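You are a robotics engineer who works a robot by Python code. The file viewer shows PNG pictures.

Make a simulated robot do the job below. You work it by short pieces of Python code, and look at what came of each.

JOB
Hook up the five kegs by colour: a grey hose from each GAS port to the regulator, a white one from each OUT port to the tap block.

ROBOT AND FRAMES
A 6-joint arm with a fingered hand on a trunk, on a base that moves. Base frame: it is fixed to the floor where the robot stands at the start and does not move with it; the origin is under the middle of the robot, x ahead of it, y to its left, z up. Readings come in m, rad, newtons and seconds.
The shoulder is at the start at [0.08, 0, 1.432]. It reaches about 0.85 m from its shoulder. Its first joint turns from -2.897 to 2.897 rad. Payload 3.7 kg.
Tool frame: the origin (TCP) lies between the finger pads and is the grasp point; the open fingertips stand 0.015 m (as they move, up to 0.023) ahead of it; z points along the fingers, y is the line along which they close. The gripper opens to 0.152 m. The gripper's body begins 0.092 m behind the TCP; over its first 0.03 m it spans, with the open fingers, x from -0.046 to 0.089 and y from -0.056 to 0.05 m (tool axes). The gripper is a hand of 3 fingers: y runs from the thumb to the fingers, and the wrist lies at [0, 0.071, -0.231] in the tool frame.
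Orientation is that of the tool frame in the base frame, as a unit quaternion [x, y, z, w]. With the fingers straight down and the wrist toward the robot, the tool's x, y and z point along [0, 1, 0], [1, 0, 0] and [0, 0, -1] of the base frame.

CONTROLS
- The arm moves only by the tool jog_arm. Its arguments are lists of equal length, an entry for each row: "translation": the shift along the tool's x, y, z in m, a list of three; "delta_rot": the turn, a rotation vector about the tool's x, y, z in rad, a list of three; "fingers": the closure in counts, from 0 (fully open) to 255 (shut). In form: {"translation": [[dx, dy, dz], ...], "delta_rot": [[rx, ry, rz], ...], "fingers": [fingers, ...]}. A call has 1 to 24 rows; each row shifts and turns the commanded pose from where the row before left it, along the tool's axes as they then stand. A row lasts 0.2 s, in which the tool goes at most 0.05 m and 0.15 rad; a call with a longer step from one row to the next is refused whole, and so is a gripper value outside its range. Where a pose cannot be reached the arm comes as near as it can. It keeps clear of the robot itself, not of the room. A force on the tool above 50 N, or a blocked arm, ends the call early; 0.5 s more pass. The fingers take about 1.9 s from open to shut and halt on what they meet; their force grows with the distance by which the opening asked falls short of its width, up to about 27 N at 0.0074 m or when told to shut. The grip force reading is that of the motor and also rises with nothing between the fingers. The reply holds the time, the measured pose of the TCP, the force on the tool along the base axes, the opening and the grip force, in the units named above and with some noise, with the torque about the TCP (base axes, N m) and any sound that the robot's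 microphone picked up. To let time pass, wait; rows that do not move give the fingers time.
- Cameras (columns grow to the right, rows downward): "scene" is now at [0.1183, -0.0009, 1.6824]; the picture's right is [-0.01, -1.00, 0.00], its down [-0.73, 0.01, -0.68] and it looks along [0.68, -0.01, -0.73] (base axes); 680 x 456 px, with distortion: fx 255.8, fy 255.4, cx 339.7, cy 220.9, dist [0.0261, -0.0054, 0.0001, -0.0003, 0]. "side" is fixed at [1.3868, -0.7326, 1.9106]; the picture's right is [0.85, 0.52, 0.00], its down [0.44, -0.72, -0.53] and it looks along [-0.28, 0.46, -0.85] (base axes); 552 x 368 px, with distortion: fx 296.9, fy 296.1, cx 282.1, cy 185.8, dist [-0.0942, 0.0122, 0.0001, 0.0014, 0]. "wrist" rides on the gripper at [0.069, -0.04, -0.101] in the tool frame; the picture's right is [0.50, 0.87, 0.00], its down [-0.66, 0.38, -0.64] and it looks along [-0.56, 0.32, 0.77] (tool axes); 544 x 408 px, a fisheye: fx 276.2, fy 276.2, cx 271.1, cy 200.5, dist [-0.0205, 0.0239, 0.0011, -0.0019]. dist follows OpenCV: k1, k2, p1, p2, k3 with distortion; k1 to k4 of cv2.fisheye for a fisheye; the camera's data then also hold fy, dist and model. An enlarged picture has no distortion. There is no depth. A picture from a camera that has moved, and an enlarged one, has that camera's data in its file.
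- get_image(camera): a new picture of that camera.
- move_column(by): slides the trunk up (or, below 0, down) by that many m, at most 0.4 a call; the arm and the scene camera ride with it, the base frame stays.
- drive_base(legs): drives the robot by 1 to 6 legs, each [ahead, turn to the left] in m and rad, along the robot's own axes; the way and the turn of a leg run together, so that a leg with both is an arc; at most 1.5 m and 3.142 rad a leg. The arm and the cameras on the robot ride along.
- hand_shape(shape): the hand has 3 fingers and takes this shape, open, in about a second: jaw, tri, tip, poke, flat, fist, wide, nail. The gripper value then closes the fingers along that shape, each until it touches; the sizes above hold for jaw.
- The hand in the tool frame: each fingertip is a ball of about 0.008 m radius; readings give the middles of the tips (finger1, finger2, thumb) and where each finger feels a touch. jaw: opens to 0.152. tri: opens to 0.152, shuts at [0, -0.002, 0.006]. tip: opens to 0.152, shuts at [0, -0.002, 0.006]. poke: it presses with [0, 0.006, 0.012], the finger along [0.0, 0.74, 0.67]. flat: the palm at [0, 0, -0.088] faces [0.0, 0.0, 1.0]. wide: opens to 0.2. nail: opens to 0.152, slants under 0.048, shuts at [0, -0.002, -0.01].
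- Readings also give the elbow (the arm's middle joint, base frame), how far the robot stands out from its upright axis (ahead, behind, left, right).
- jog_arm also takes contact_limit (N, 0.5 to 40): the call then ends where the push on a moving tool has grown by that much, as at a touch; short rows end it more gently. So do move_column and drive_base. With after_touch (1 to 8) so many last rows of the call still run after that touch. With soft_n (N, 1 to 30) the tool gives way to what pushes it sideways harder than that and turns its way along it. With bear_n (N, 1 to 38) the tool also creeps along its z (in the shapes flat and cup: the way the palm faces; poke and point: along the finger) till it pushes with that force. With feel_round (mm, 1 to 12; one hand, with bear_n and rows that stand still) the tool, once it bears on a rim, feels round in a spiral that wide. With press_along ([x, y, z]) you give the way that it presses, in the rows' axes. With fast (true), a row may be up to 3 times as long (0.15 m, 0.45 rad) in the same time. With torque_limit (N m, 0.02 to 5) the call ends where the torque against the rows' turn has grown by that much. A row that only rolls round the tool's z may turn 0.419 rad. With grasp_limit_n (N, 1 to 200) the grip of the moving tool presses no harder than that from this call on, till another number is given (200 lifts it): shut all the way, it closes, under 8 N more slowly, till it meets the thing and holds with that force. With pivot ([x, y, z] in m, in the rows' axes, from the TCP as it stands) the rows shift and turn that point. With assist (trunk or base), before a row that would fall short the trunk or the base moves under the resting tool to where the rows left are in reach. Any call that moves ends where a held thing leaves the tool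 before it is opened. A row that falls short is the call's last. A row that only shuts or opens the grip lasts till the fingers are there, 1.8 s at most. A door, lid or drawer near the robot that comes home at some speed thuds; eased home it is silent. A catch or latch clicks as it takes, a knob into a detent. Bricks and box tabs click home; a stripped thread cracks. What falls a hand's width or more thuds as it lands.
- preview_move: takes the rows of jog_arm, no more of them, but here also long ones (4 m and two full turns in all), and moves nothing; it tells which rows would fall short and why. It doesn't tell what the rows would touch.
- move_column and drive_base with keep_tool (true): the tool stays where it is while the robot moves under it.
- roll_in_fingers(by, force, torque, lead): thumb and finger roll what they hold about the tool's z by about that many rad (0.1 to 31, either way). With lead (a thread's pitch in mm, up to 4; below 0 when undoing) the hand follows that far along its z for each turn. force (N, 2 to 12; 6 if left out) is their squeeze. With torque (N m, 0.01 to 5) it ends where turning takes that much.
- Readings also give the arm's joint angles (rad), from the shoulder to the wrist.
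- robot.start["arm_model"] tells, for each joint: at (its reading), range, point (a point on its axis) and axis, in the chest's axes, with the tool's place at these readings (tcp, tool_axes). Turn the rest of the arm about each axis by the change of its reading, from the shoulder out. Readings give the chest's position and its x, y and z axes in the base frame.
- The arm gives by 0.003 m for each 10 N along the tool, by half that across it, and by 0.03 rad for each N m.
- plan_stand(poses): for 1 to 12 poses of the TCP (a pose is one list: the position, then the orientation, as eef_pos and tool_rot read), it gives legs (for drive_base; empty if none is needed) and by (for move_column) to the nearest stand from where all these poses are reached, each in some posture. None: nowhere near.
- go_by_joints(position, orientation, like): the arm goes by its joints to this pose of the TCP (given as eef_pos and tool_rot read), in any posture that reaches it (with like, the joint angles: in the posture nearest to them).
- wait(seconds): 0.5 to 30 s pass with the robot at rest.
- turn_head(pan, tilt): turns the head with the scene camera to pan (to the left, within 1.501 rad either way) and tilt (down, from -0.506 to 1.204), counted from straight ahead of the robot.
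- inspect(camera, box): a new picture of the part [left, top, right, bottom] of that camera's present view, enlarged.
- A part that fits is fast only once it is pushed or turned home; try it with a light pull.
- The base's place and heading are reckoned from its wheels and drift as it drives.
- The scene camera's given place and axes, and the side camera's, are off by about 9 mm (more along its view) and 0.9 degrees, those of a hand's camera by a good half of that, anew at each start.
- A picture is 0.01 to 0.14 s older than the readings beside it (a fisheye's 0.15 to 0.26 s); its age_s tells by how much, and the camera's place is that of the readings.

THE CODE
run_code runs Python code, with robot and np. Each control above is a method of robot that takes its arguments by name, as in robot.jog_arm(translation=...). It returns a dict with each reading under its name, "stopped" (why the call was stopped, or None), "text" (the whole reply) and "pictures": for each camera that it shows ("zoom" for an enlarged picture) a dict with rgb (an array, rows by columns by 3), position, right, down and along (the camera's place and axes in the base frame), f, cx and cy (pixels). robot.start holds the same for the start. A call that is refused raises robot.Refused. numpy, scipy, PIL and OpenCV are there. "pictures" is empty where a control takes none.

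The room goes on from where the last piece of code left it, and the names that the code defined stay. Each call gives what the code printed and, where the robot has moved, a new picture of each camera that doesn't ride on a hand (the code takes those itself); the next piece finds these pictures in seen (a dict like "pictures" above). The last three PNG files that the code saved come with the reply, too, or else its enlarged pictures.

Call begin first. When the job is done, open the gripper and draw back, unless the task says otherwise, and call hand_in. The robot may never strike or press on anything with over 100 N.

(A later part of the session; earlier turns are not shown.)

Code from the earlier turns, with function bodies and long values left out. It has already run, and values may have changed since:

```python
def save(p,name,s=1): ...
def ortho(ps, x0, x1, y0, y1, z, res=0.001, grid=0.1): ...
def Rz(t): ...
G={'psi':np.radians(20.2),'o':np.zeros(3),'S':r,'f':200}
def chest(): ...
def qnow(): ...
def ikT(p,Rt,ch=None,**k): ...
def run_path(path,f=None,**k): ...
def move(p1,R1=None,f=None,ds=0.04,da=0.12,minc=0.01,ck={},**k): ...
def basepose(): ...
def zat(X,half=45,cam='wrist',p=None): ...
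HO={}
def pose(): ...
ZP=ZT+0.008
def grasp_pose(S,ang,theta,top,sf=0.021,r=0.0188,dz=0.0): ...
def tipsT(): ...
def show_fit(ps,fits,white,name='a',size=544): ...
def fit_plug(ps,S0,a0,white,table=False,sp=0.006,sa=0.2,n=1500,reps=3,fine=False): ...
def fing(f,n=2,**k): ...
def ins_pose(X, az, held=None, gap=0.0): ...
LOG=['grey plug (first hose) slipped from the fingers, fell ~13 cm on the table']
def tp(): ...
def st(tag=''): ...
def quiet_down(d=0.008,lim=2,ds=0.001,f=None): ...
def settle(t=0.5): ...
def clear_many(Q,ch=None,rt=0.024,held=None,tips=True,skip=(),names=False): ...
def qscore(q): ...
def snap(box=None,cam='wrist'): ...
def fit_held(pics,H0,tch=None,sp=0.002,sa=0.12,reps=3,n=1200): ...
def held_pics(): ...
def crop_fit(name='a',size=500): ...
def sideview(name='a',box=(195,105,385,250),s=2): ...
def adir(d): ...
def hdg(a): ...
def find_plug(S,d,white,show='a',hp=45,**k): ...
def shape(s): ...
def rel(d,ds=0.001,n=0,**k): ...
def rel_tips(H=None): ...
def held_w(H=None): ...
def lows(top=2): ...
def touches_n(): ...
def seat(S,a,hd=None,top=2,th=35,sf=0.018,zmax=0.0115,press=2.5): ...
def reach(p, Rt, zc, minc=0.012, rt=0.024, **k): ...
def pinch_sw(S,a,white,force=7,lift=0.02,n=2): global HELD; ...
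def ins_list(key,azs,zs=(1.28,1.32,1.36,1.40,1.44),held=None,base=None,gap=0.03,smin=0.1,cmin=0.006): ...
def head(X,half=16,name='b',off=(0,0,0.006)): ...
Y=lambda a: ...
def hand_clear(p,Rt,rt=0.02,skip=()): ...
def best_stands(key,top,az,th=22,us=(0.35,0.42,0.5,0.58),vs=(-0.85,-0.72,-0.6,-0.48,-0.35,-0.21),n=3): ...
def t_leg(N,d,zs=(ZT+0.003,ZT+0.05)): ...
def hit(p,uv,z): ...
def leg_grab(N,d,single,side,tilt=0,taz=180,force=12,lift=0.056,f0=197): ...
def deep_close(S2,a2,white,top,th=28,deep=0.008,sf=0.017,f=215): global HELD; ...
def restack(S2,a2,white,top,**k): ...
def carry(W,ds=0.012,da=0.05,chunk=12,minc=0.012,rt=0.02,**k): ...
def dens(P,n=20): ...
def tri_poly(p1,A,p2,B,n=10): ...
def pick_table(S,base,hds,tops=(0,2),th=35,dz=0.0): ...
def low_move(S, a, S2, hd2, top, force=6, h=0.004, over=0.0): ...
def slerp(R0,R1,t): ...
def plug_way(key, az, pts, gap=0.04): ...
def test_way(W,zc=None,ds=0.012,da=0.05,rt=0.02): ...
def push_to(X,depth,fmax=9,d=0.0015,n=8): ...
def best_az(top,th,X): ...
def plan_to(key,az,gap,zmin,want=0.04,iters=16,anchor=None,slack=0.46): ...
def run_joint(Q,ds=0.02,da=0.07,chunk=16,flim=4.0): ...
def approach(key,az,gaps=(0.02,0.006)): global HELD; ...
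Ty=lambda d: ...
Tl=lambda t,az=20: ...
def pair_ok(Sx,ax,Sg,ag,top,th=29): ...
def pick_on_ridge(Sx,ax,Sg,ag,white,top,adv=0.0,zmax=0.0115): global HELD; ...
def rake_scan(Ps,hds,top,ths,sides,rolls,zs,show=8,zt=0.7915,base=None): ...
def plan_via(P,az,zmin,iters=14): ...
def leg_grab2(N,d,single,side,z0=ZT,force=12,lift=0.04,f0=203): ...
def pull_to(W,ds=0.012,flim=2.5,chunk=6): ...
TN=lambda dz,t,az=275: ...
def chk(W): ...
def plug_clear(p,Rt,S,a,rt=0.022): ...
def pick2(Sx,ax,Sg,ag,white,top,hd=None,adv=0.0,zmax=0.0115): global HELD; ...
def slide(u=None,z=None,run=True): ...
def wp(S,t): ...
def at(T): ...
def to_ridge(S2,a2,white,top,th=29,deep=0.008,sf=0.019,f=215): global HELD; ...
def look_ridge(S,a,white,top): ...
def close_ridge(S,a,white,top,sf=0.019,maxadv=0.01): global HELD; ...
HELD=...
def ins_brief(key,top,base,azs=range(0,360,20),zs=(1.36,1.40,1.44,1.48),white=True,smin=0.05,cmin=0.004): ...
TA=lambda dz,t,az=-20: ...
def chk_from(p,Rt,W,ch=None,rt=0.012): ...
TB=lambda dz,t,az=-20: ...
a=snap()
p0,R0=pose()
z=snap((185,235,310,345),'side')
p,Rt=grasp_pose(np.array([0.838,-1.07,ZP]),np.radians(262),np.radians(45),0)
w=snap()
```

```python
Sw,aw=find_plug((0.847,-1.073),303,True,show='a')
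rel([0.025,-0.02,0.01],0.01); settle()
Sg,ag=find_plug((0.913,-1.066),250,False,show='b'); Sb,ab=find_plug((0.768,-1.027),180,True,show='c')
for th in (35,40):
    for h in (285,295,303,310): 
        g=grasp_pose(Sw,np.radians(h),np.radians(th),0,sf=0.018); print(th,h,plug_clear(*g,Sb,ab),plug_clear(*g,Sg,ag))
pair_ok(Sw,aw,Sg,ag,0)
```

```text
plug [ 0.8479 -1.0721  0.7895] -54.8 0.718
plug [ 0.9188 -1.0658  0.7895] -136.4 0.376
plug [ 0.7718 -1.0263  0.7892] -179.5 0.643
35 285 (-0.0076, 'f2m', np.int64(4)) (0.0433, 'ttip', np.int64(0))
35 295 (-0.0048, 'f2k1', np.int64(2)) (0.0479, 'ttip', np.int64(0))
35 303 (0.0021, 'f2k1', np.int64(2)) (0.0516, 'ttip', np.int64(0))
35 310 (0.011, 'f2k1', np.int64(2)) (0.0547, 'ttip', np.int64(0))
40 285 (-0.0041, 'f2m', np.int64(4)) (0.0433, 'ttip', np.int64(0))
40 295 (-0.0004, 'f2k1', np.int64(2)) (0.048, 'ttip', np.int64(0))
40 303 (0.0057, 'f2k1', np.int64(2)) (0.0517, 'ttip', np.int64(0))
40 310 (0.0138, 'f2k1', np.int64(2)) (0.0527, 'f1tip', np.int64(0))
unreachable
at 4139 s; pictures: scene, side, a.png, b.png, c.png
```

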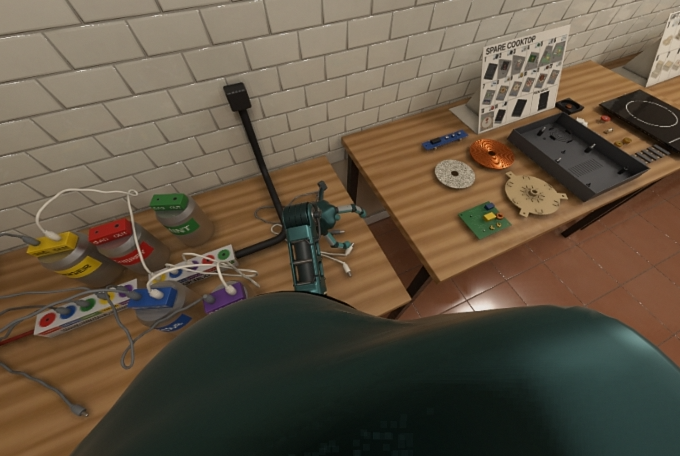

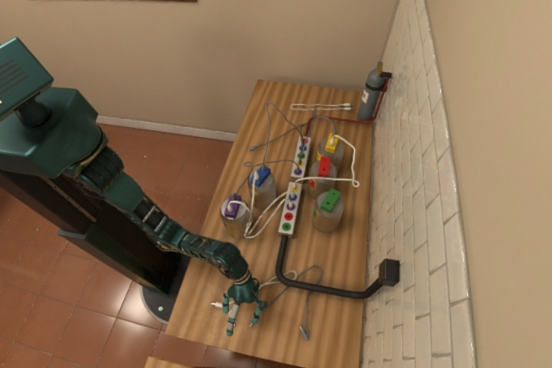

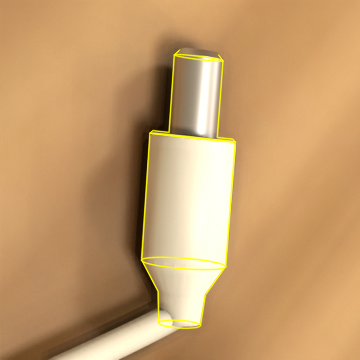

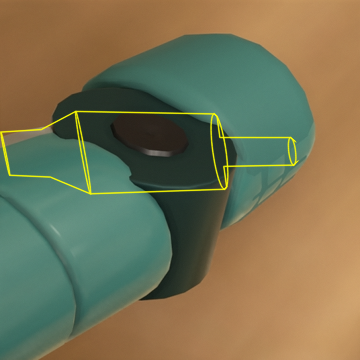

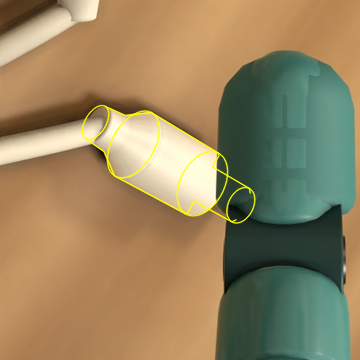

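```python
rel([0.03,0.0,0.0],0.01); settle(); Sg,ag=find_plug((0.913,-1.066),250,False,show='b')
c,C=chest()
for ub in (0.423,0.46,0.50):
    for z in (1.20,1.24,1.28,1.32):
        ch=(c+C[:,0]*(ub-basepose()[0])+[0,0,z-c[2]],C); out=[]
        for g in (grasp_pose(Sw,np.radians(307),np.radians(35),0),grasp_pose(Sg,np.radians(hdg(ag)),np.radians(29),0,dz=0.008)):
            Q=[q for q in ikT(*g,ch) if q[4]<0]; out.append((Q[0].round(2).tolist(),round(qscore(Q[0]),2),clear_many(np.array(Q[:1]),ch,rt=0.02,tips=False,names=True,skip=('table',))[:3]) if Q else None)
        print(ub,z,out)
```

```text
plug [ 0.9149 -1.0646  0.7877] -110.3 0.714
0.423 1.2 [([0.58, -0.17, 2.27, 0.37, -1.4, 1.19], np.float64(0.29), (0.0457, 'self', 'elbow')), ([0.04, 0.42, 1.47, -0.74, -1.43, 2.55], np.float64(0.45), (0.0299, 'black', 'palm'))]
0.423 1.24 [([0.58, -0.21, 2.15, 0.39, -1.25, 1.13], np.float64(0.42), (0.0344, 'self', 'elbow')), ([0.04, 0.41, 1.34, -0.76, -1.33, 2.65], np.float64(0.35), (0.0299, 'black', 'palm'))]
0.423 1.28 [([0.58, -0.23, 2.01, 0.42, -1.1, 1.06], np.float64(0.55), (0.0289, 'self', 'elbow')), ([0.04, 0.41, 1.18, -0.79, -1.22, 2.76], np.float64(0.24), (0.0299, 'black', 'palm'))]
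0.423 1.32 [([0.58, -0.23, 1.86, 0.45, -0.97, 0.99], np.float64(0.7), (0.0287, 'self', 'elbow')), ([0.04, 0.44, 0.97, -0.85, -1.1, 2.9], np.float64(0.1), (0.0299, 'black', 'palm'))]
0.46 1.2 [([0.69, -0.26, 2.35, 0.44, -1.42, 1.1], np.float64(0.21), (0.023, 'self', 'elbow')), ([0.05, 0.31, 1.64, -0.73, -1.48, 2.5], np.float64(0.5), (0.0295, 'kegP', 'elbow'))]
0.46 1.24 [([0.69, -0.3, 2.22, 0.46, -1.27, 1.02], np.float64(0.34), (0.0127, 'self', 'elbow')), ([0.05, 0.29, 1.52, -0.75, -1.37, 2.6], np.float64(0.4), (0.0299, 'black', 'palm'))]
0.46 1.28 [([0.69, -0.32, 2.08, 0.49, -1.13, 0.95], np.float64(0.48), (0.0083, 'self', 'elbow')), ([0.05, 0.29, 1.37, -0.77, -1.26, 2.71], np.float64(0.29), (0.0299, 'black', 'palm'))]
0.46 1.32 [([0.69, -0.32, 1.93, 0.53, -1.0, 0.86], np.float64(0.64), (0.0087, 'self', 'elbow')), ([0.05, 0.3, 1.19, -0.82, -1.15, 2.83], np.float64(0.17), (0.0299, 'black', 'palm'))]
0.5 1.2 [([0.85, -0.36, 2.42, 0.54, -1.46, 0.96], np.float64(0.15), (0.008, 'self', 'elbow')), ([0.05, 0.2, 1.81, -0.73, -1.52, 2.46], np.float64(0.49), (0.0285, 'kegP', 'elbow'))]
0.5 1.24 [([0.85, -0.39, 2.28, 0.55, -1.32, 0.87], np.float64(0.28), (-0.0001, 'self', 'elbow')), ([0.05, 0.17, 1.69, -0.74, -1.41, 2.56], np.float64(0.44), (0.0289, 'kegP', 'elbow'))]
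0.5 1.28 [([0.85, -0.41, 2.14, 0.58, -1.19, 0.78], np.float64(0.42), (-0.0031, 'self', 'elbow')), ([0.05, 0.16, 1.55, -0.76, -1.3, 2.67], np.float64(0.34), (0.0295, 'kegP', 'elbow'))]
0.5 1.32 [([0.85, -0.4, 1.99, 0.62, -1.06, 0.69], np.float64(0.58), (-0.002, 'self', 'elbow')), ([0.05, 0.17, 1.38, -0.8, -1.19, 2.78], np.float64(0.22), (0.0299, 'black', 'palm'))]
at 4141 s; pictures: scene, side, b.png
```

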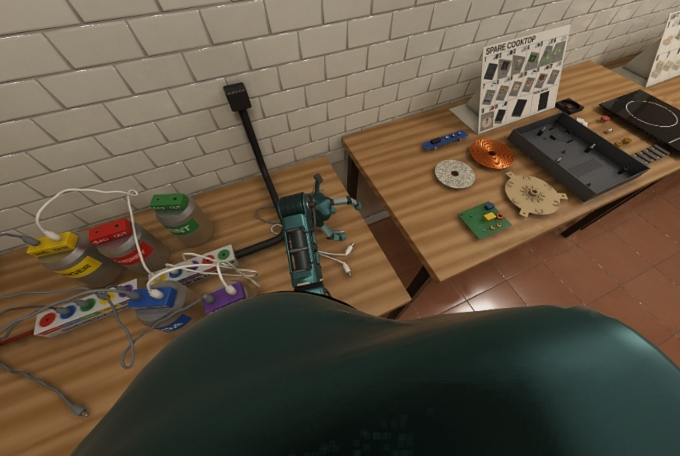

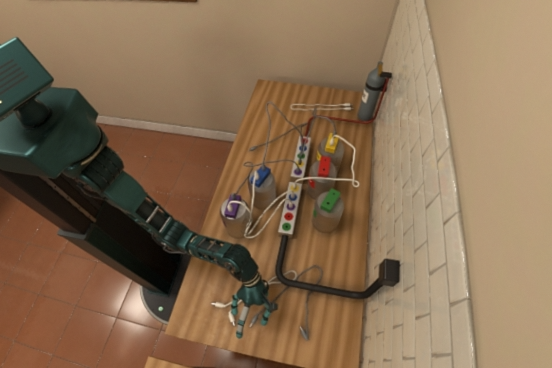

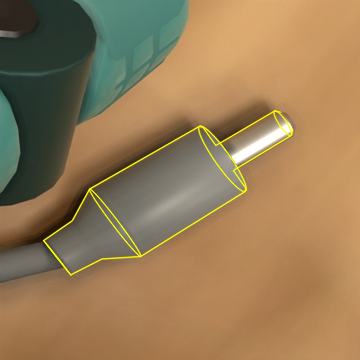

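```python
fing(200,2); slide(z=1.26)
p,Rt=grasp_pose(Sw,np.radians(307),np.radians(36),0); move(p+[0,0,0.05],Rt,ck={'rt':0.024},ds=0.02); settle()
if seat(Sw,aw,hd=307,top=0,th=36):
    pinch_sw(Sw,aw,True,force=6,lift=0.021,n=1); crop_fit('b')
    if touches_n()>=2: Sx,ax=to_ridge(Sg,ag,True,0)
```

```text
slide (0.088, 'kegP', 'elbow', 0) [ 0.25  0.33  1.87 -0.26 -1.55  2.2 ]
slid z 0.8843 tipz [0.8967 0.8709 0.8718] r [0.0238 0.0259 0.0247] tz [0.0061 0.0065 0.0056] [False, False, False] chord None 0.0321 0.1 [-1.0, 0.1, -0.4]
[ 0.423 -0.844  0.027] [ 0.42  -0.844  1.263] [ 0.0007 -0.0005  0.0003]
208 z 0.8026 tipz [0.8181 0.7906 0.7903] r [0.0239 0.0221 0.0226] tz [0.0064 0.0057 0.0059] [False, False, True] chord None 0.0285 0.1 [-0.7, -0.3, 0.7]
219 z 0.7998 tipz [0.811  0.789  0.7898] r [0.0174 0.0171 0.0169] tz [0.0049 0.006  0.0049] [False, True, True] chord 21.6 0.0204 0.6 [0.2, 0.6, 4.4]
pinched z 0.7997 tipz [0.8061 0.7911 0.7902] r [0.0092 0.0151 0.0164] tz [0.0019 0.0051 0.0051] [False, True, True] chord 16.5 0.0186 5.9 [0.5, 1.2, 3.2]
lifted z 0.818 tipz [0.8261 0.8081 0.8077] r [0.0126 0.0156 0.0167] tz [0.0036 0.0057 0.0067] [False, True, True] chord 15.2 0.0187 2.9 [0.0, -0.6, 1.0]
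held [ 1.1 -1.4 19.8] [0.543 0.253 0.801] th 36.8 score 0.513 off []
tips (behind shoulder, left, up) mm [[5.7, -0.6, 19.6], [17.1, -14.2, 2.3], [14.7, 13.8, 0.7]]
over twin z 0.8177 tipz [0.8256 0.8079 0.8074] r [0.0126 0.0155 0.0167] tz [0.0036 0.0052 0.0067] [False, True, True] chord 15.4 0.0177 2.5 [-0.2, -0.7, -0.2]
low z 0.8076 tipz [0.8197 0.7976 0.796 ] r [0.0158 0.0176 0.0201] tz [0.0035 0.0042 0.0053] [False, False, False] chord None 0.0227 0.0 [0.0, -0.9, -0.8]
on ridge [ 0.9287 -1.0703  0.8081] -71.6 pitch 12.8 0.648 lower tips behind 25.4
at 4167 s; pictures: scene, side, b.png, a.png
```

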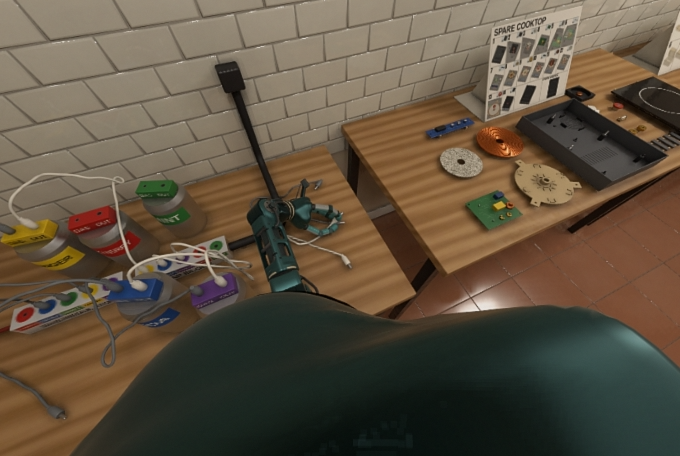

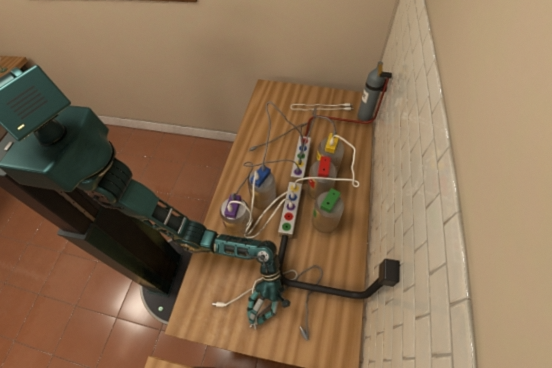

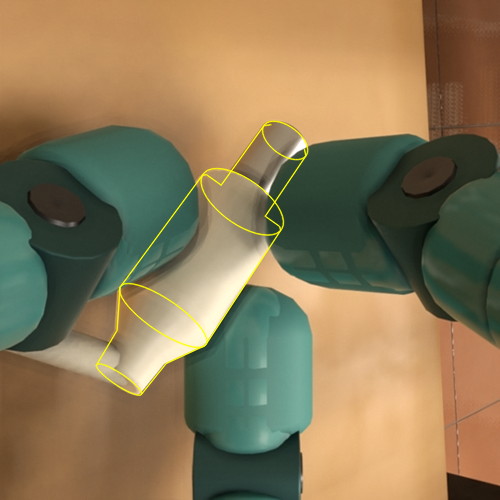

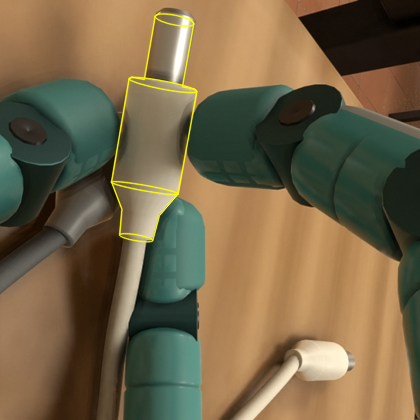

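```python
def yaw_hand(deg,top,shift=(0,0,0)):
    p0,R0=pose(); T=tipsT()[lows(top)].mean(0); path=[]; n=max(2,int(abs(deg)/3.5))
    for t in np.linspace(0,1,n+1)[1:]:
        M=Rz(np.radians(deg*t)); path.append((T+M@(p0-T)+np.array(shift)*t,M@R0))
    run_path(path+[path[-1]],contact_limit=3); settle(); st('yawed')
print(tipsT().round(4)); head(Sx,14,'b',off=(0,0,0))
yaw_hand(26,0,shift=adir(285)*0.003); Sx,ax=look_ridge(Sx,ax,True,0); head(Sx,14,'c',off=(0,0,0)); rel_tips({'S':pose()[1].T@(Sx-pose()[0]),'a':pose()[1].T@ax,'white':True})
```

```text
[[ 0.9171 -1.0581  0.8197]
 [ 0.9068 -1.042   0.7976]
 [ 0.9369 -1.0537  0.796 ]]
yawed z 0.806 tipz [0.8203 0.7943 0.7944] r [0.0195 0.0198 0.0201] tz [0.0055 0.0061 0.0053] [False, False, False] chord None 0.0235 0.1 [0.0, 0.6, 0.1]
on ridge [ 0.9263 -1.0851  0.8014] -68.9 pitch -0.7 0.552 lower tips behind 34.5
tips (behind shoulder, left, up) mm [[21.0, 7.0, 17.8], [38.7, -9.4, -6.3], [30.2, 23.6, -11.1]]
at 4169 s; pictures: scene, side, b.png, a.png, c.png
```

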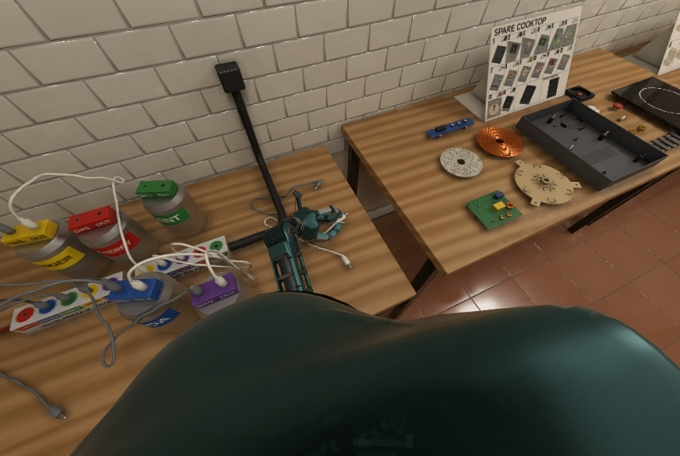

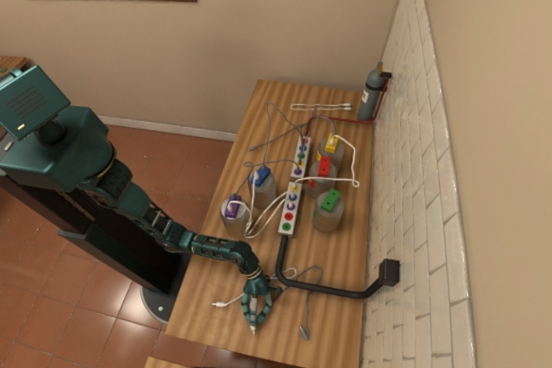

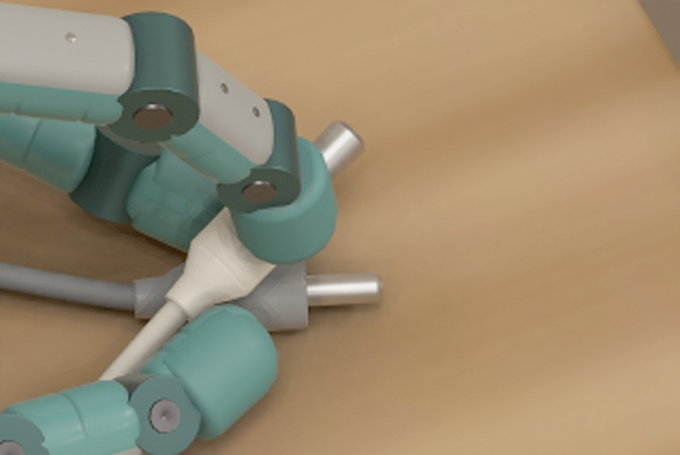

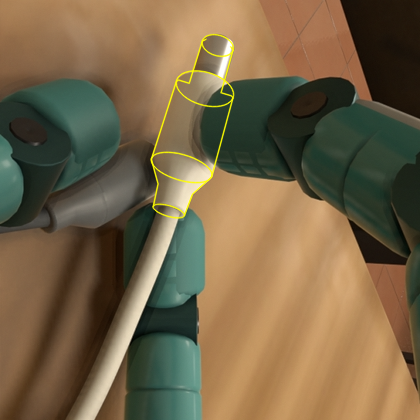

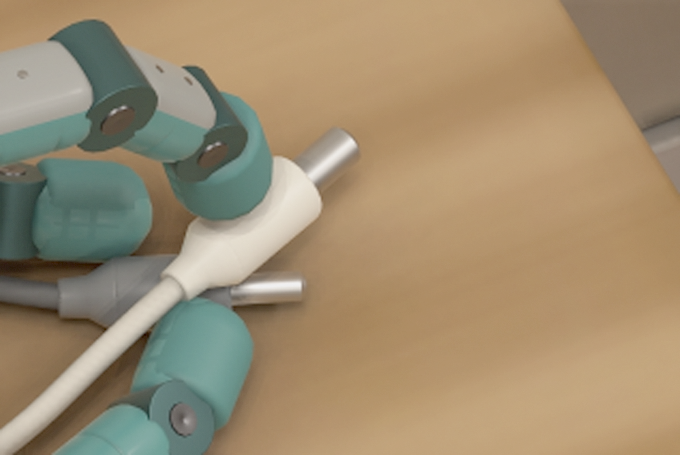

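```python
a_=adir(291); l_=adir(21)
yaw_hand(8,0,shift=a_*0.009-l_*0.005+[0,0,0.0025]); Sx,ax=look_ridge(Sx,ax,True,0); head(Sx,14,'c',off=(0,0,0)); rel_tips({'S':pose()[1].T@(Sx-pose()[0]),'a':pose()[1].T@ax,'white':True})
```

```text
yawed z 0.8097 tipz [0.8241 0.798  0.7983] r [0.0195 0.0198 0.0201] tz [0.0055 0.0061 0.0053] [False, False, False] chord None 0.0235 0.1 [-0.2, -0.3, 0.8]
on ridge [ 0.9185 -1.0993  0.7939] -89.2 pitch -13.4 0.526 lower tips behind 38.8
tips (behind shoulder, left, up) mm [[31.3, 2.7, 24.0], [34.7, -13.7, -5.6], [42.9, 19.6, -3.8]]
at 4171 s; pictures: scene, side, a.png, c.png
```

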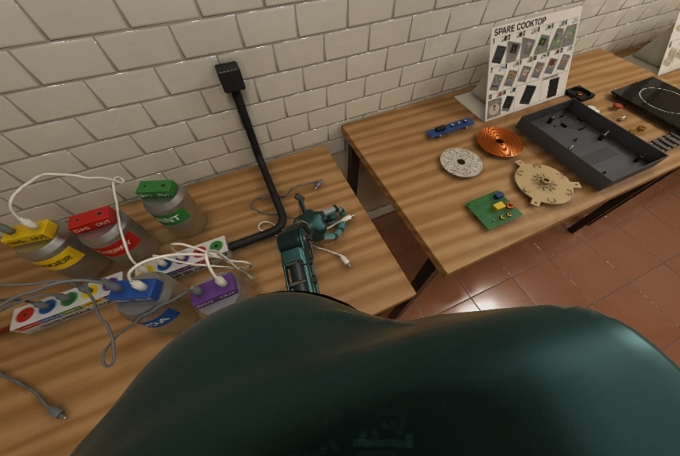

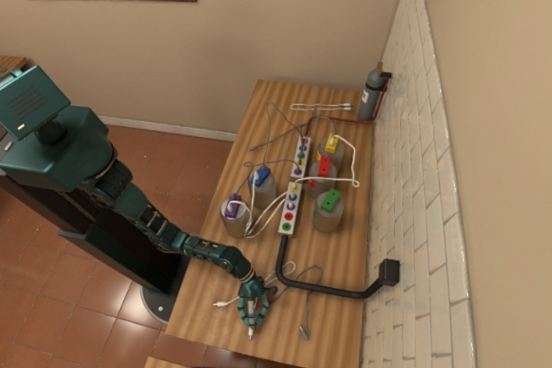

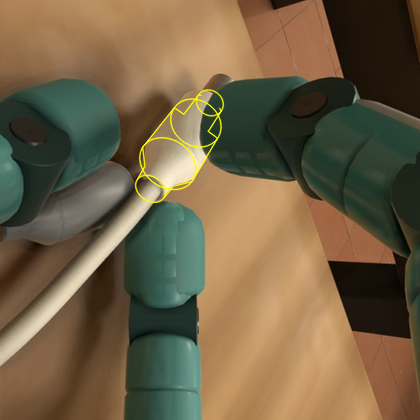

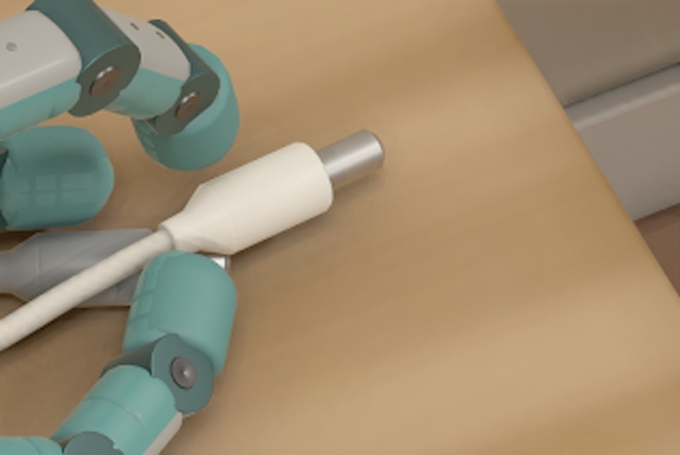

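```python
LOG.append('white plug slid off the ridge plug ~1.5 cm')
fing(205,2); rel([0,0,0.035],0.005); fing(110,2); rel([0.02,-0.02,0.02],0.01); settle(); w=snap(); save(w,'a',1.2)
z=zat(np.array([0.917,-1.08,ZP]),45); zs=zat(np.array([0.917,-1.08,ZP]),16,'side'); save(z,'b'); save(zs,'c')
```

```text
at 4177 s; pictures: scene, side, a.png, b.png, c.png
```

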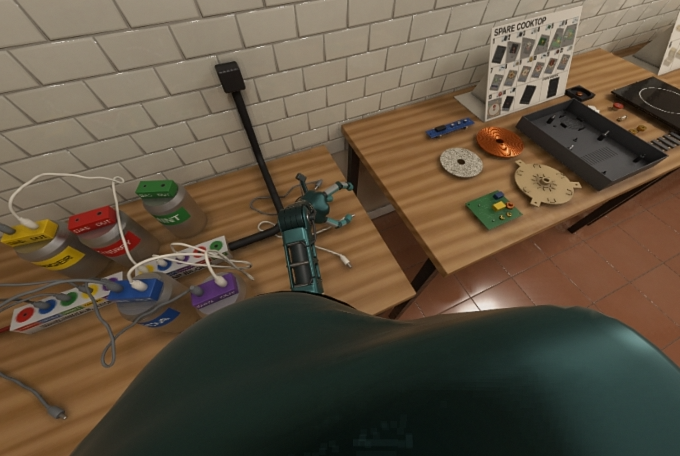

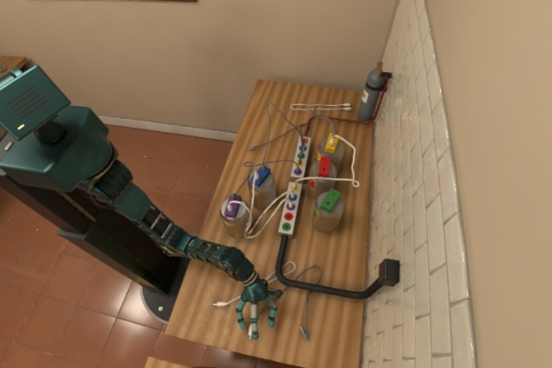

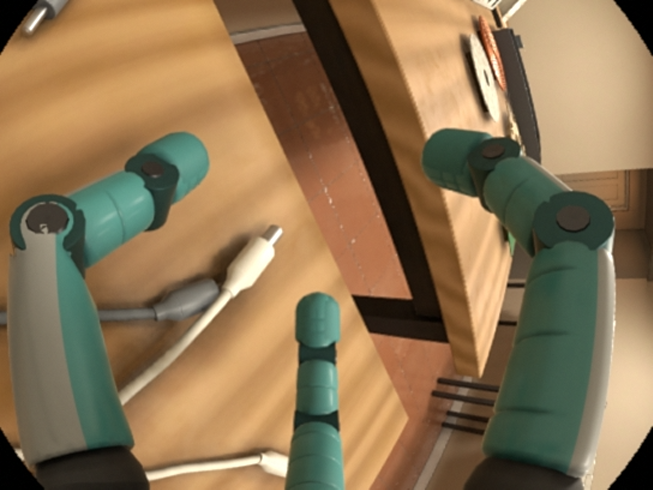

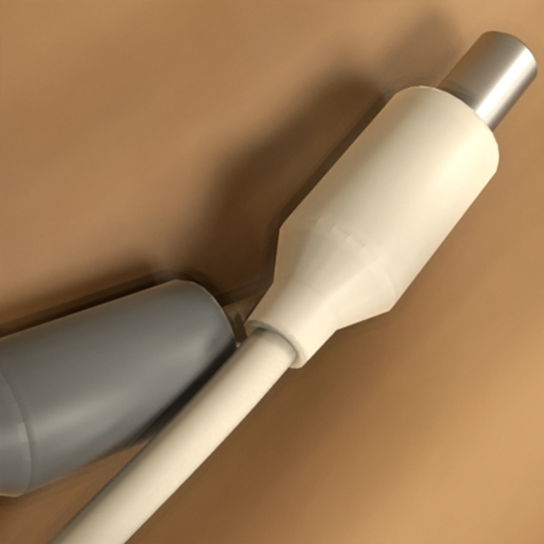

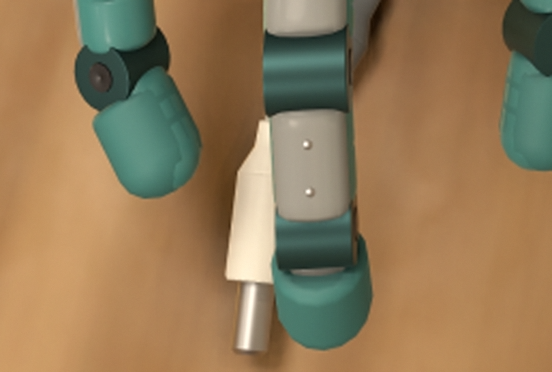

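```python
a0=adir(273)*np.cos(0.22)+np.array([0,0,-np.sin(0.22)])
z2=zat(np.array([0.917,-1.095,ZP]),55)
Sx,ax,s_=fit_plug([z2],[0.917,-1.103,ZP+0.0005],a0,True,sp=0.004,sa=0.1); print(Sx.round(4),hdg(ax),np.degrees(np.arcsin(ax[2])),s_); show_fit([z2],[(Sx,ax)],True,'a',size=420)
Sg,ag=find_plug(Sg,250,False,show='b',hp=55)
print('side',hit(zs,(252,280),ZP).round(4),hit(zs,(253,350),ZP-0.003).round(4))
```

```text
[ 0.9198 -1.1031  0.7968] -84.32786053403477 -5.546939983316924 0.777
plug [ 0.9168 -1.0663  0.7875] -111.7 0.594
side [ 0.9157 -1.1028  0.7885] [ 0.9193 -1.1176  0.7855]
at 4177 s; pictures: a.png, b.png
```

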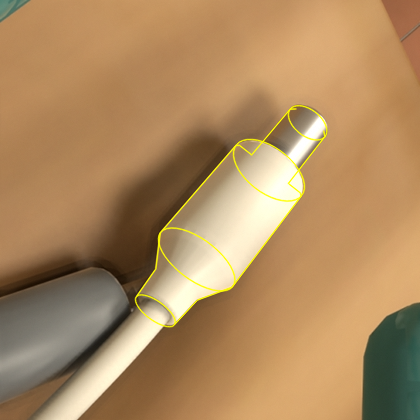

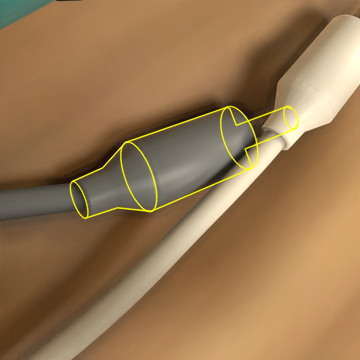

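```python
p,Rt=grasp_pose(Sx,np.radians(275),np.radians(40),0); fing(170,2); move(p+[-0.012,0.0,0.03],Rt,ck={'rt':0.035},ds=0.015); settle()
z3=zat(Sx-ax*0.01,60); save(snap(),'b',1.2)
Sx,ax,s_=fit_plug([z2,z3],Sx-[0,0,0.004],ax,True,sp=0.004,sa=0.1); print(Sx.round(4),hdg(ax),np.degrees(np.arcsin(ax[2])),s_); show_fit([z2,z3],[(Sx,ax)],True,'a',size=420)
```

```text
[ 0.9208 -1.1023  0.7985] -84.73886531744412 -6.093594177983332 0.652
at 4180 s; pictures: scene, side, b.png, a.png
```

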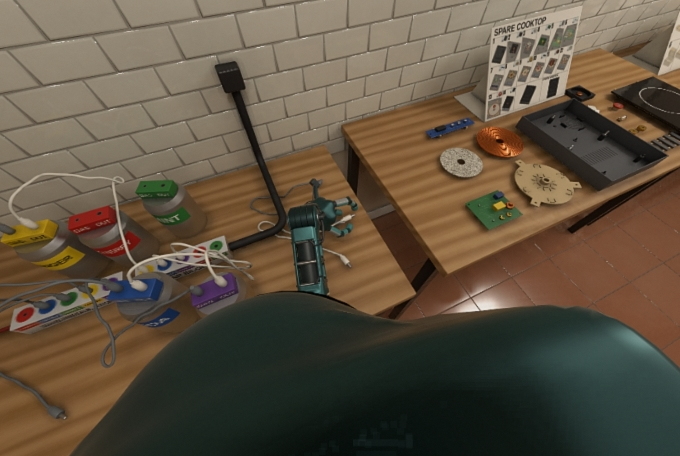

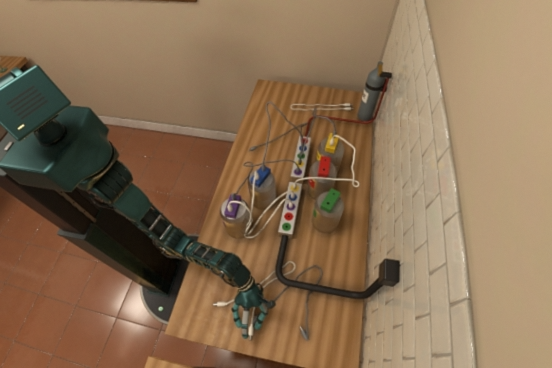

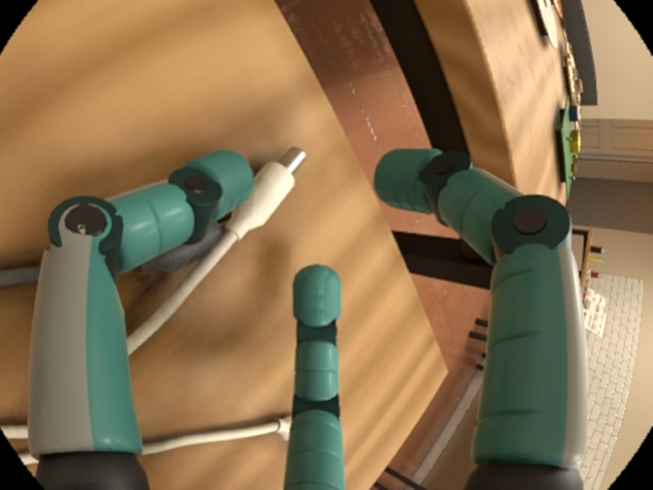

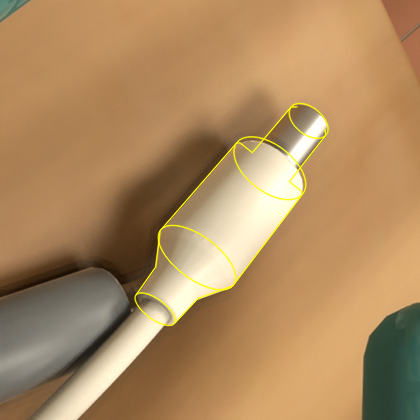

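```python
def straddle(S,a,top,th,zt,sf=0.018,f=208):
    hd=hdg(a); C=np.array(S)-np.array(a)*sf; p,Rt=grasp_pose(C+adir(hd)*sf,np.radians(hd),np.radians(th),top,sf=sf,dz=zt-ZP)
    fing(f); move(p+[0,0,0.025],Rt,minc=-1,ds=0.008); settle()
    for i in range(2):
        e=C-tipsT()[lows(top)].mean(0); e[2]=0
        if np.abs(e).max()<0.0008: break
        move(pose()[0]+e,Rt,minc=-1); settle()
    quiet_down(tipsT()[lows(top),2].mean()-zt,2,0.002); st('straddle')
straddle(Sx,ax,0,33,0.7915); fing(215,2); Sx,ax=look_ridge(Sx,ax,True,0); head(Sx,14,'c',off=(0,0,0)); rel_tips({'S':pose()[1].T@(Sx-pose()[0]),'a':pose()[1].T@ax,'white':True})
```

```text
straddle z 0.8047 tipz [0.82   0.7917 0.7924] r [0.0224 0.0216 0.0219] tz [0.0065 0.0067 0.0057] [False, False, False] chord None 0.0286 0.1 [0.0, -0.3, 0.3]
on ridge [ 0.922  -1.1042  0.7931] -81.9 pitch -6.4 0.689 lower tips behind 18.6
tips (behind shoulder, left, up) mm [[4.9, -1.1, 24.1], [18.7, -17.6, -1.4], [18.5, 16.2, -2.6]]
at 4187 s; pictures: scene, side, a.png, c.png
```

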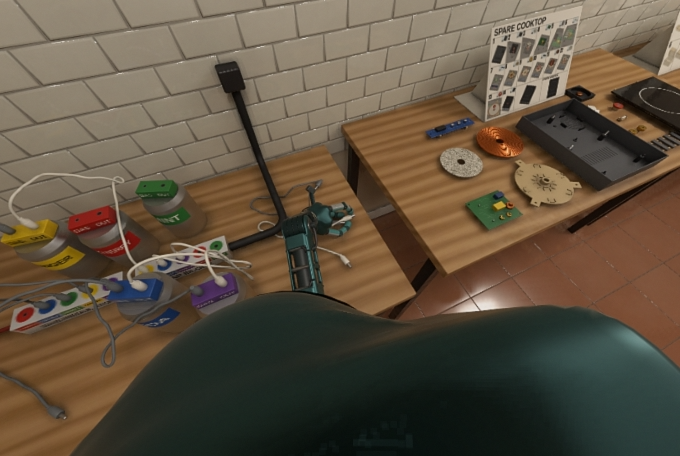

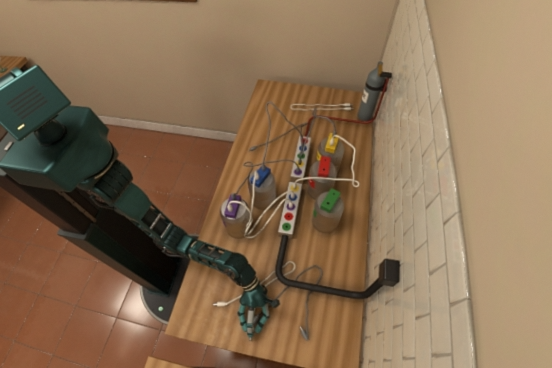

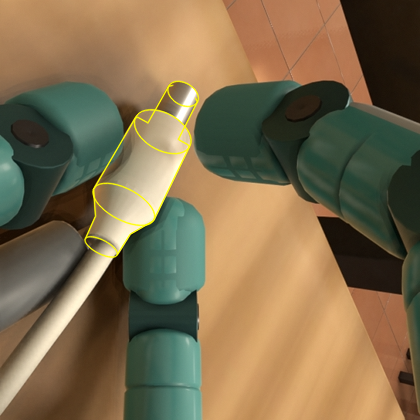

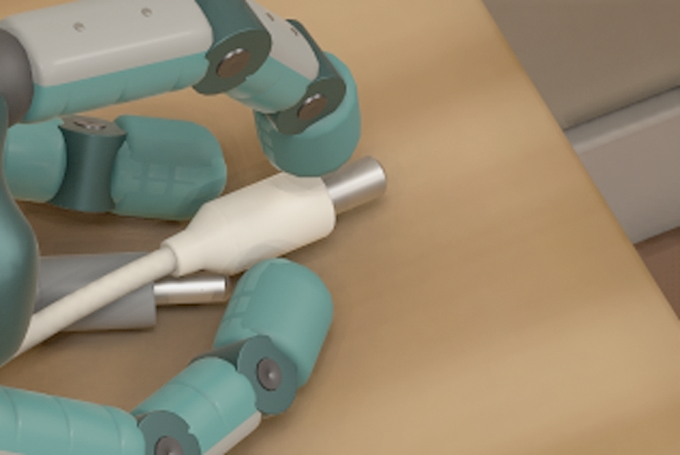

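```python
quiet_down(0.0038,1.5,0.001); st('table'); close_ridge(Sx,ax,True,0,sf=0.0175)
if touches_n()>=2:
    fing(255,5,grasp_limit_n=200); st('full'); settle(2.0); st('wait')
    H=fit_held(held_pics()[:1],HELD,tp(),sa=0.2); rel_tips(H); HELD=H; crop_fit('a')
```

```text
table z 0.8014 tipz [0.8146 0.7903 0.7901] r [0.0199 0.0191 0.0198] tz [0.0063 0.0064 0.0051] [False, False, False] chord None 0.0245 0.0 [0.1, -0.1, 0.2]
10 N z 0.8013 tipz [0.8069 0.7915 0.7924] r [0.0101 0.0161 0.0139] tz [0.0051 0.0062 0.0056] [True, True, True] chord 16.0 0.013 7.5 [-0.7, 0.1, -0.4]
up z 0.8125 tipz [0.8182 0.8028 0.8038] r [0.0101 0.0161 0.0131] tz [0.0051 0.0062 0.0061] [True, True, True] chord 16.5 0.0128 9.5 [-1.4, -0.1, -1.0]
held [ 1.5  1.8 20. ] [0.35  0.175 0.92 ] th 23.0 score 0.497 off []
tips (behind shoulder, left, up) mm [[10.6, 1.9, 13.1], [16.9, -13.0, -3.6], [15.9, 12.5, -2.7]]
full z 0.8124 tipz [0.8177 0.8026 0.8049] r [0.0092 0.0162 0.0121] tz [0.0043 0.0053 0.0045] [True, True, True] chord 14.3 0.0134 19.2 [0.3, -0.1, 0.6]
wait z 0.8124 tipz [0.8171 0.8026 0.8048] r [0.0089 0.0162 0.0121] tz [0.0049 0.0053 0.0045] [True, True, True] chord 14.7 0.0134 18.7 [0.2, -0.1, -1.4]
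held [ 0.7  1.5 19.6] [0.294 0.149 0.944] th 19.2 score 0.508 off []
tips (behind shoulder, left, up) mm [[11.4, 0.7, 12.0], [16.9, -12.6, -4.3], [16.5, 11.8, -2.1]]
at 4196 s; pictures: scene, side, b.png, a.png
```

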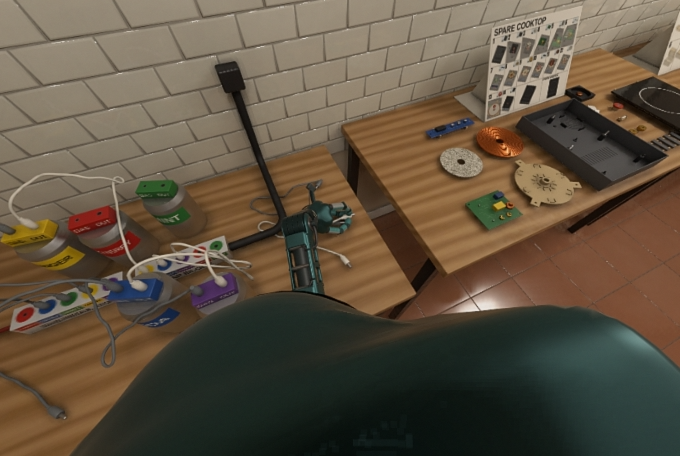

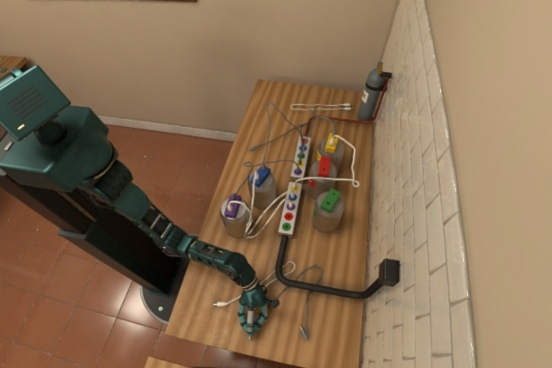

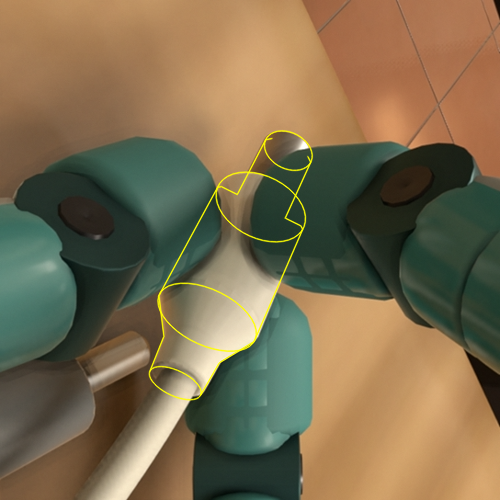

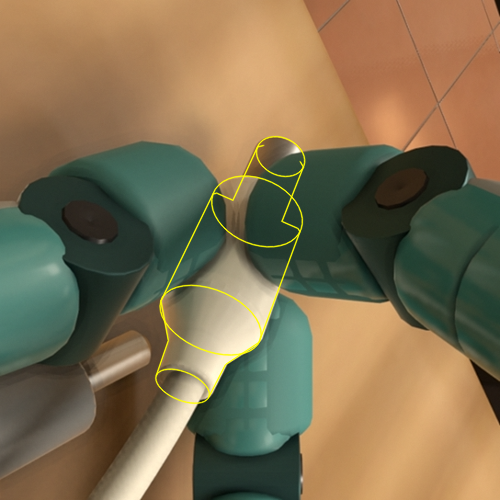

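```python
for b in (0.50,0.575):
    print('base',b); ins_list('tapR',[260,270,280,290,300,315],zs=(1.40,1.44,1.48),held=HELD,base=(b,-0.844),smin=0.03,cmin=0.0)
```

```text
base 0.5
270 (0.21, 1.48, (0.0253, 'blocks', 'f1m'), [-0.25, 0.15, 1.26, 0.63, -0.68, 2.69])
270 (0.11, 1.44, (0.0253, 'blocks', 'f1m'), [-0.25, 0.13, 1.45, 0.53, -0.82, 2.82])
280 (0.46, 1.48, (0.0253, 'blocks', 'f1m'), [-0.21, 0.21, 1.17, 0.78, -0.8, 2.43])
280 (0.34, 1.44, (0.0253, 'blocks', 'f1m'), [-0.21, 0.18, 1.37, 0.69, -0.92, 2.58])
290 (0.53, 1.44, (0.0237, 'kegG', 'cam'), [-0.19, 0.25, 1.28, 0.79, -1.04, 2.38])
290 (0.43, 1.48, (0.0237, 'kegG', 'cam'), [-0.19, 0.28, 1.07, 0.88, -0.92, 2.22])
300 (0.58, 1.4, (0.0055, 'kegG', 'cam'), [-0.17, 0.3, 1.35, 0.81, -1.26, 2.33])
300 (0.5, 1.44, (0.0055, 'kegG', 'cam'), [-0.17, 0.32, 1.17, 0.86, -1.15, 2.21])
base 0.575
270 (0.1, 1.48, (0.0253, 'blocks', 'f1m'), [-0.32, -0.07, 1.52, 0.54, -0.68, 2.82])
280 (0.36, 1.48, (0.0253, 'blocks', 'f1m'), [-0.27, -0.02, 1.47, 0.71, -0.81, 2.54])
280 (0.25, 1.44, (0.0253, 'blocks', 'f1m'), [-0.27, -0.04, 1.64, 0.63, -0.93, 2.67])
290 (0.56, 1.48, (0.0237, 'kegG', 'cam'), [-0.23, 0.04, 1.4, 0.82, -0.95, 2.34])
290 (0.44, 1.44, (0.0237, 'kegG', 'cam'), [-0.23, 0.02, 1.58, 0.75, -1.06, 2.47])
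300 (0.61, 1.48, (0.0055, 'kegG', 'cam'), [-0.21, 0.11, 1.32, 0.88, -1.08, 2.18])
300 (0.6, 1.44, (0.0055, 'kegG', 'cam'), [-0.21, 0.08, 1.5, 0.82, -1.19, 2.31])
at 4196 s; pictures: none, as the robot has not moved
```

```python
G['R0']=pose()[1]; G['R1']=ins_pose(HO['tapR'],np.radians(283),gap=0.04)[1]
S0=held_w()[0]
if carry([wp(S0+[0,0.0,0.04],0.0)]):
    slide(z=1.40)
    if carry([wp((0.88,-1.07,0.93),0.25)]):
        slide(z=1.48); carry([wp((0.86,-1.04,1.02),0.45)])
save(snap(),'a',1.2); sideview('b',(170,200,330,350),1.4)
```

```text
4 (0.0223, 'table', 'ttip', 0) ([[0.24, 0.18, 1.77, -0.3, -1.2, 2.0], [0.24, 0.19, 1.8, -0.3, -1.23, 1.99]], 'q2min', np.float64(0.17))
carried z 0.8534 tipz [0.86   0.8436 0.8452] r [0.0101 0.0162 0.0117] tz [0.0035 0.0053 0.0047] [True, True, True] chord 15.2 0.0132 18.9 [0.3, -0.2, 0.7]
slide (0.0619, 'table', 'tm', 0) [ 0.24  0.18  1.29 -0.42 -0.74  2.21]
slid z 0.8534 tipz [0.8599 0.8446 0.8451] r [0.0101 0.0149 0.0117] tz [0.0035 0.0049 0.0047] [True, True, True] chord 14.1 0.0132 22.2 [0.0, -0.3, -1.3]
[ 0.423 -0.844  0.027] [ 0.421 -0.843  1.4  ] [ 0.      0.0004 -0.0001]
9 (0.0635, 'table', 'ttip', 0) ([[0.3, 0.11, 1.68, -0.12, -1.11, 2.0], [0.36, 0.13, 1.9, 0.04, -1.4, 1.97]], 'q2min', np.float64(0.11))
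carried z 0.9446 tipz [0.9462 0.9365 0.9365] r [0.0091 0.0149 0.0117] tz [0.0051 0.0049 0.0047] [True, True, True] chord 15.3 0.013 27.1 [0.5, 0.6, -1.1]
slide (0.1454, 'kegP', 'elbow', 0) [ 0.36  0.09  1.64  0.04 -1.1   1.96]
slid z 0.9447 tipz [0.9462 0.9366 0.9367] r [0.0091 0.0149 0.0117] tz [0.0051 0.0049 0.0047] [True, True, True] chord 15.0 0.0127 27.2 [0.6, 0.4, -1.7]
[ 0.423 -0.844  0.027] [ 0.421 -0.844  1.481] [ 0.0004 -0.0001  0.0001]
9 (0.1556, 'table', 'ttip', 0) ([[0.41, 0.11, 1.86, 0.18, -1.42, 1.97], [0.46, 0.17, 1.99, 0.29, -1.66, 2.03]], 'q2min', np.float64(0.09))
carried z 1.0378 tipz [1.0366 1.0309 1.0306] r [0.0091 0.0149 0.0117] tz [0.0051 0.0049 0.0047] [True, True, True] chord 15.1 0.0131 27.3 [0.2, -0.3, -1.2]
at 4210 s; pictures: scene, side, a.png, b.png
```

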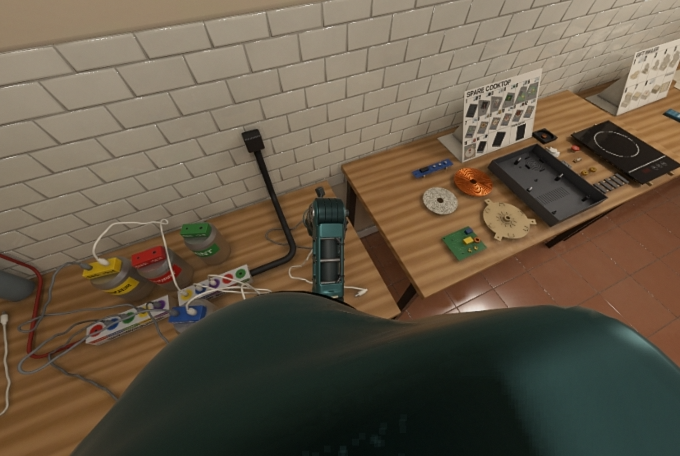

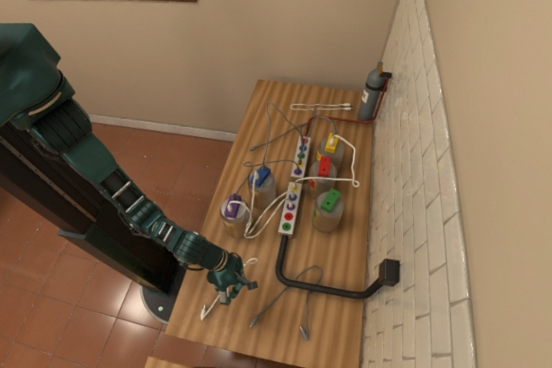

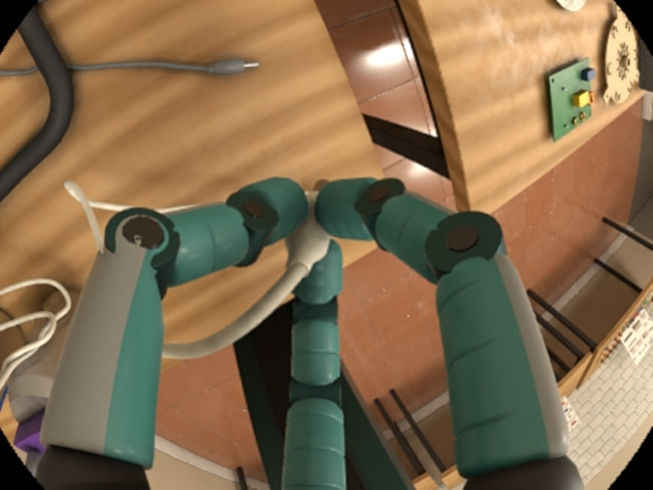

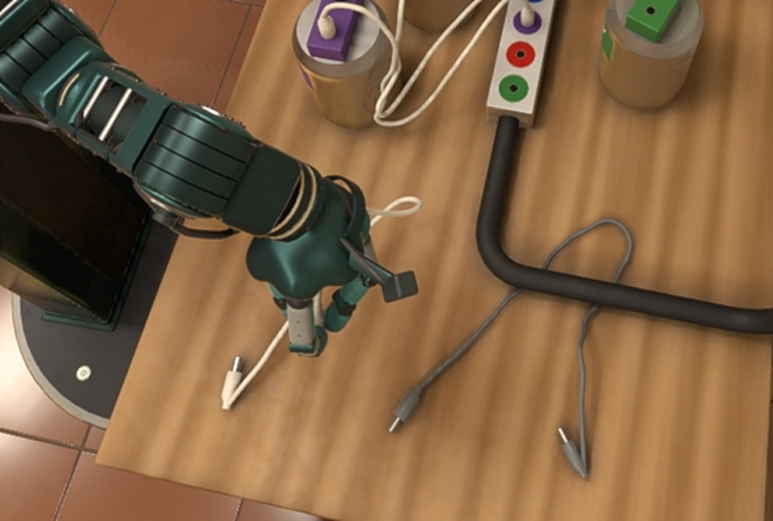

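```python
W=[wp((0.95,-0.95,1.09),0.5),wp((1.00,-0.80,1.07),0.7),wp((0.99,-0.70,0.98),0.92),ins_pose(HO['tapR'],np.radians(283),gap=0.045)]
G['target']='tapR'
if carry([wp((0.92,-1.0,1.05),0.45)]):
    slide(u=0.50)
    if test_way(W): carry(W[:3])
save(snap(),'a',1.2); sideview('b',(170,170,340,350),1.4)
```

```text
7 (0.1925, 'plugPo', 'elbow', 6) ([[0.36, 0.25, 1.94, 0.24, -1.67, 2.12], [0.29, 0.32, 1.89, 0.21, -1.68, 2.18]], 'q2min', np.float64(0.19))
carried z 1.0672 tipz [1.066  1.0602 1.0601] r [0.0091 0.0149 0.0117] tz [0.0051 0.0049 0.0047] [True, True, True] chord 13.3 0.013 27.1 [0.2, 0.9, -0.7]
slide (0.1676, 'plugPo', 'elbow', 0) [ 0.37  0.13  2.17  0.25 -1.77  2.14]
slid z 1.0663 tipz [1.0651 1.0593 1.0591] r [0.0091 0.0149 0.0117] tz [0.0051 0.0049 0.0047] [True, True, True] chord 13.5 0.0132 26.9 [0.0, 0.3, -0.3]
[ 0.499 -0.84   0.019] [ 0.499 -0.842  1.48 ] [ 0.0004 -0.0003 -0.0009]
39 (0.0375, 'plugtapP', 'pin', 38) min [-0.17  0.16  1.37  0.25 -1.92  2.17] max [ 0.35  0.36  2.18  0.72 -0.98  2.69] end [-0.17  0.2   1.37  0.72 -0.98  2.52]
30 (0.0753, 'kegG', 'tk2', 29) ([[0.04, 0.34, 2.01, 0.32, -1.79, 2.58], [-0.09, 0.25, 1.69, 0.56, -1.33, 2.68]], 'q2min', np.float64(0.16))
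carried z 0.9997 tipz [0.9933 0.9957 0.9957] r [0.0092 0.0159 0.0119] tz [0.0044 0.0063 0.0053] [True, True, True] chord 16.4 0.0125 18.7 [-0.5, -0.3, -0.7]
at 4228 s; pictures: scene, side, a.png, b.png
```

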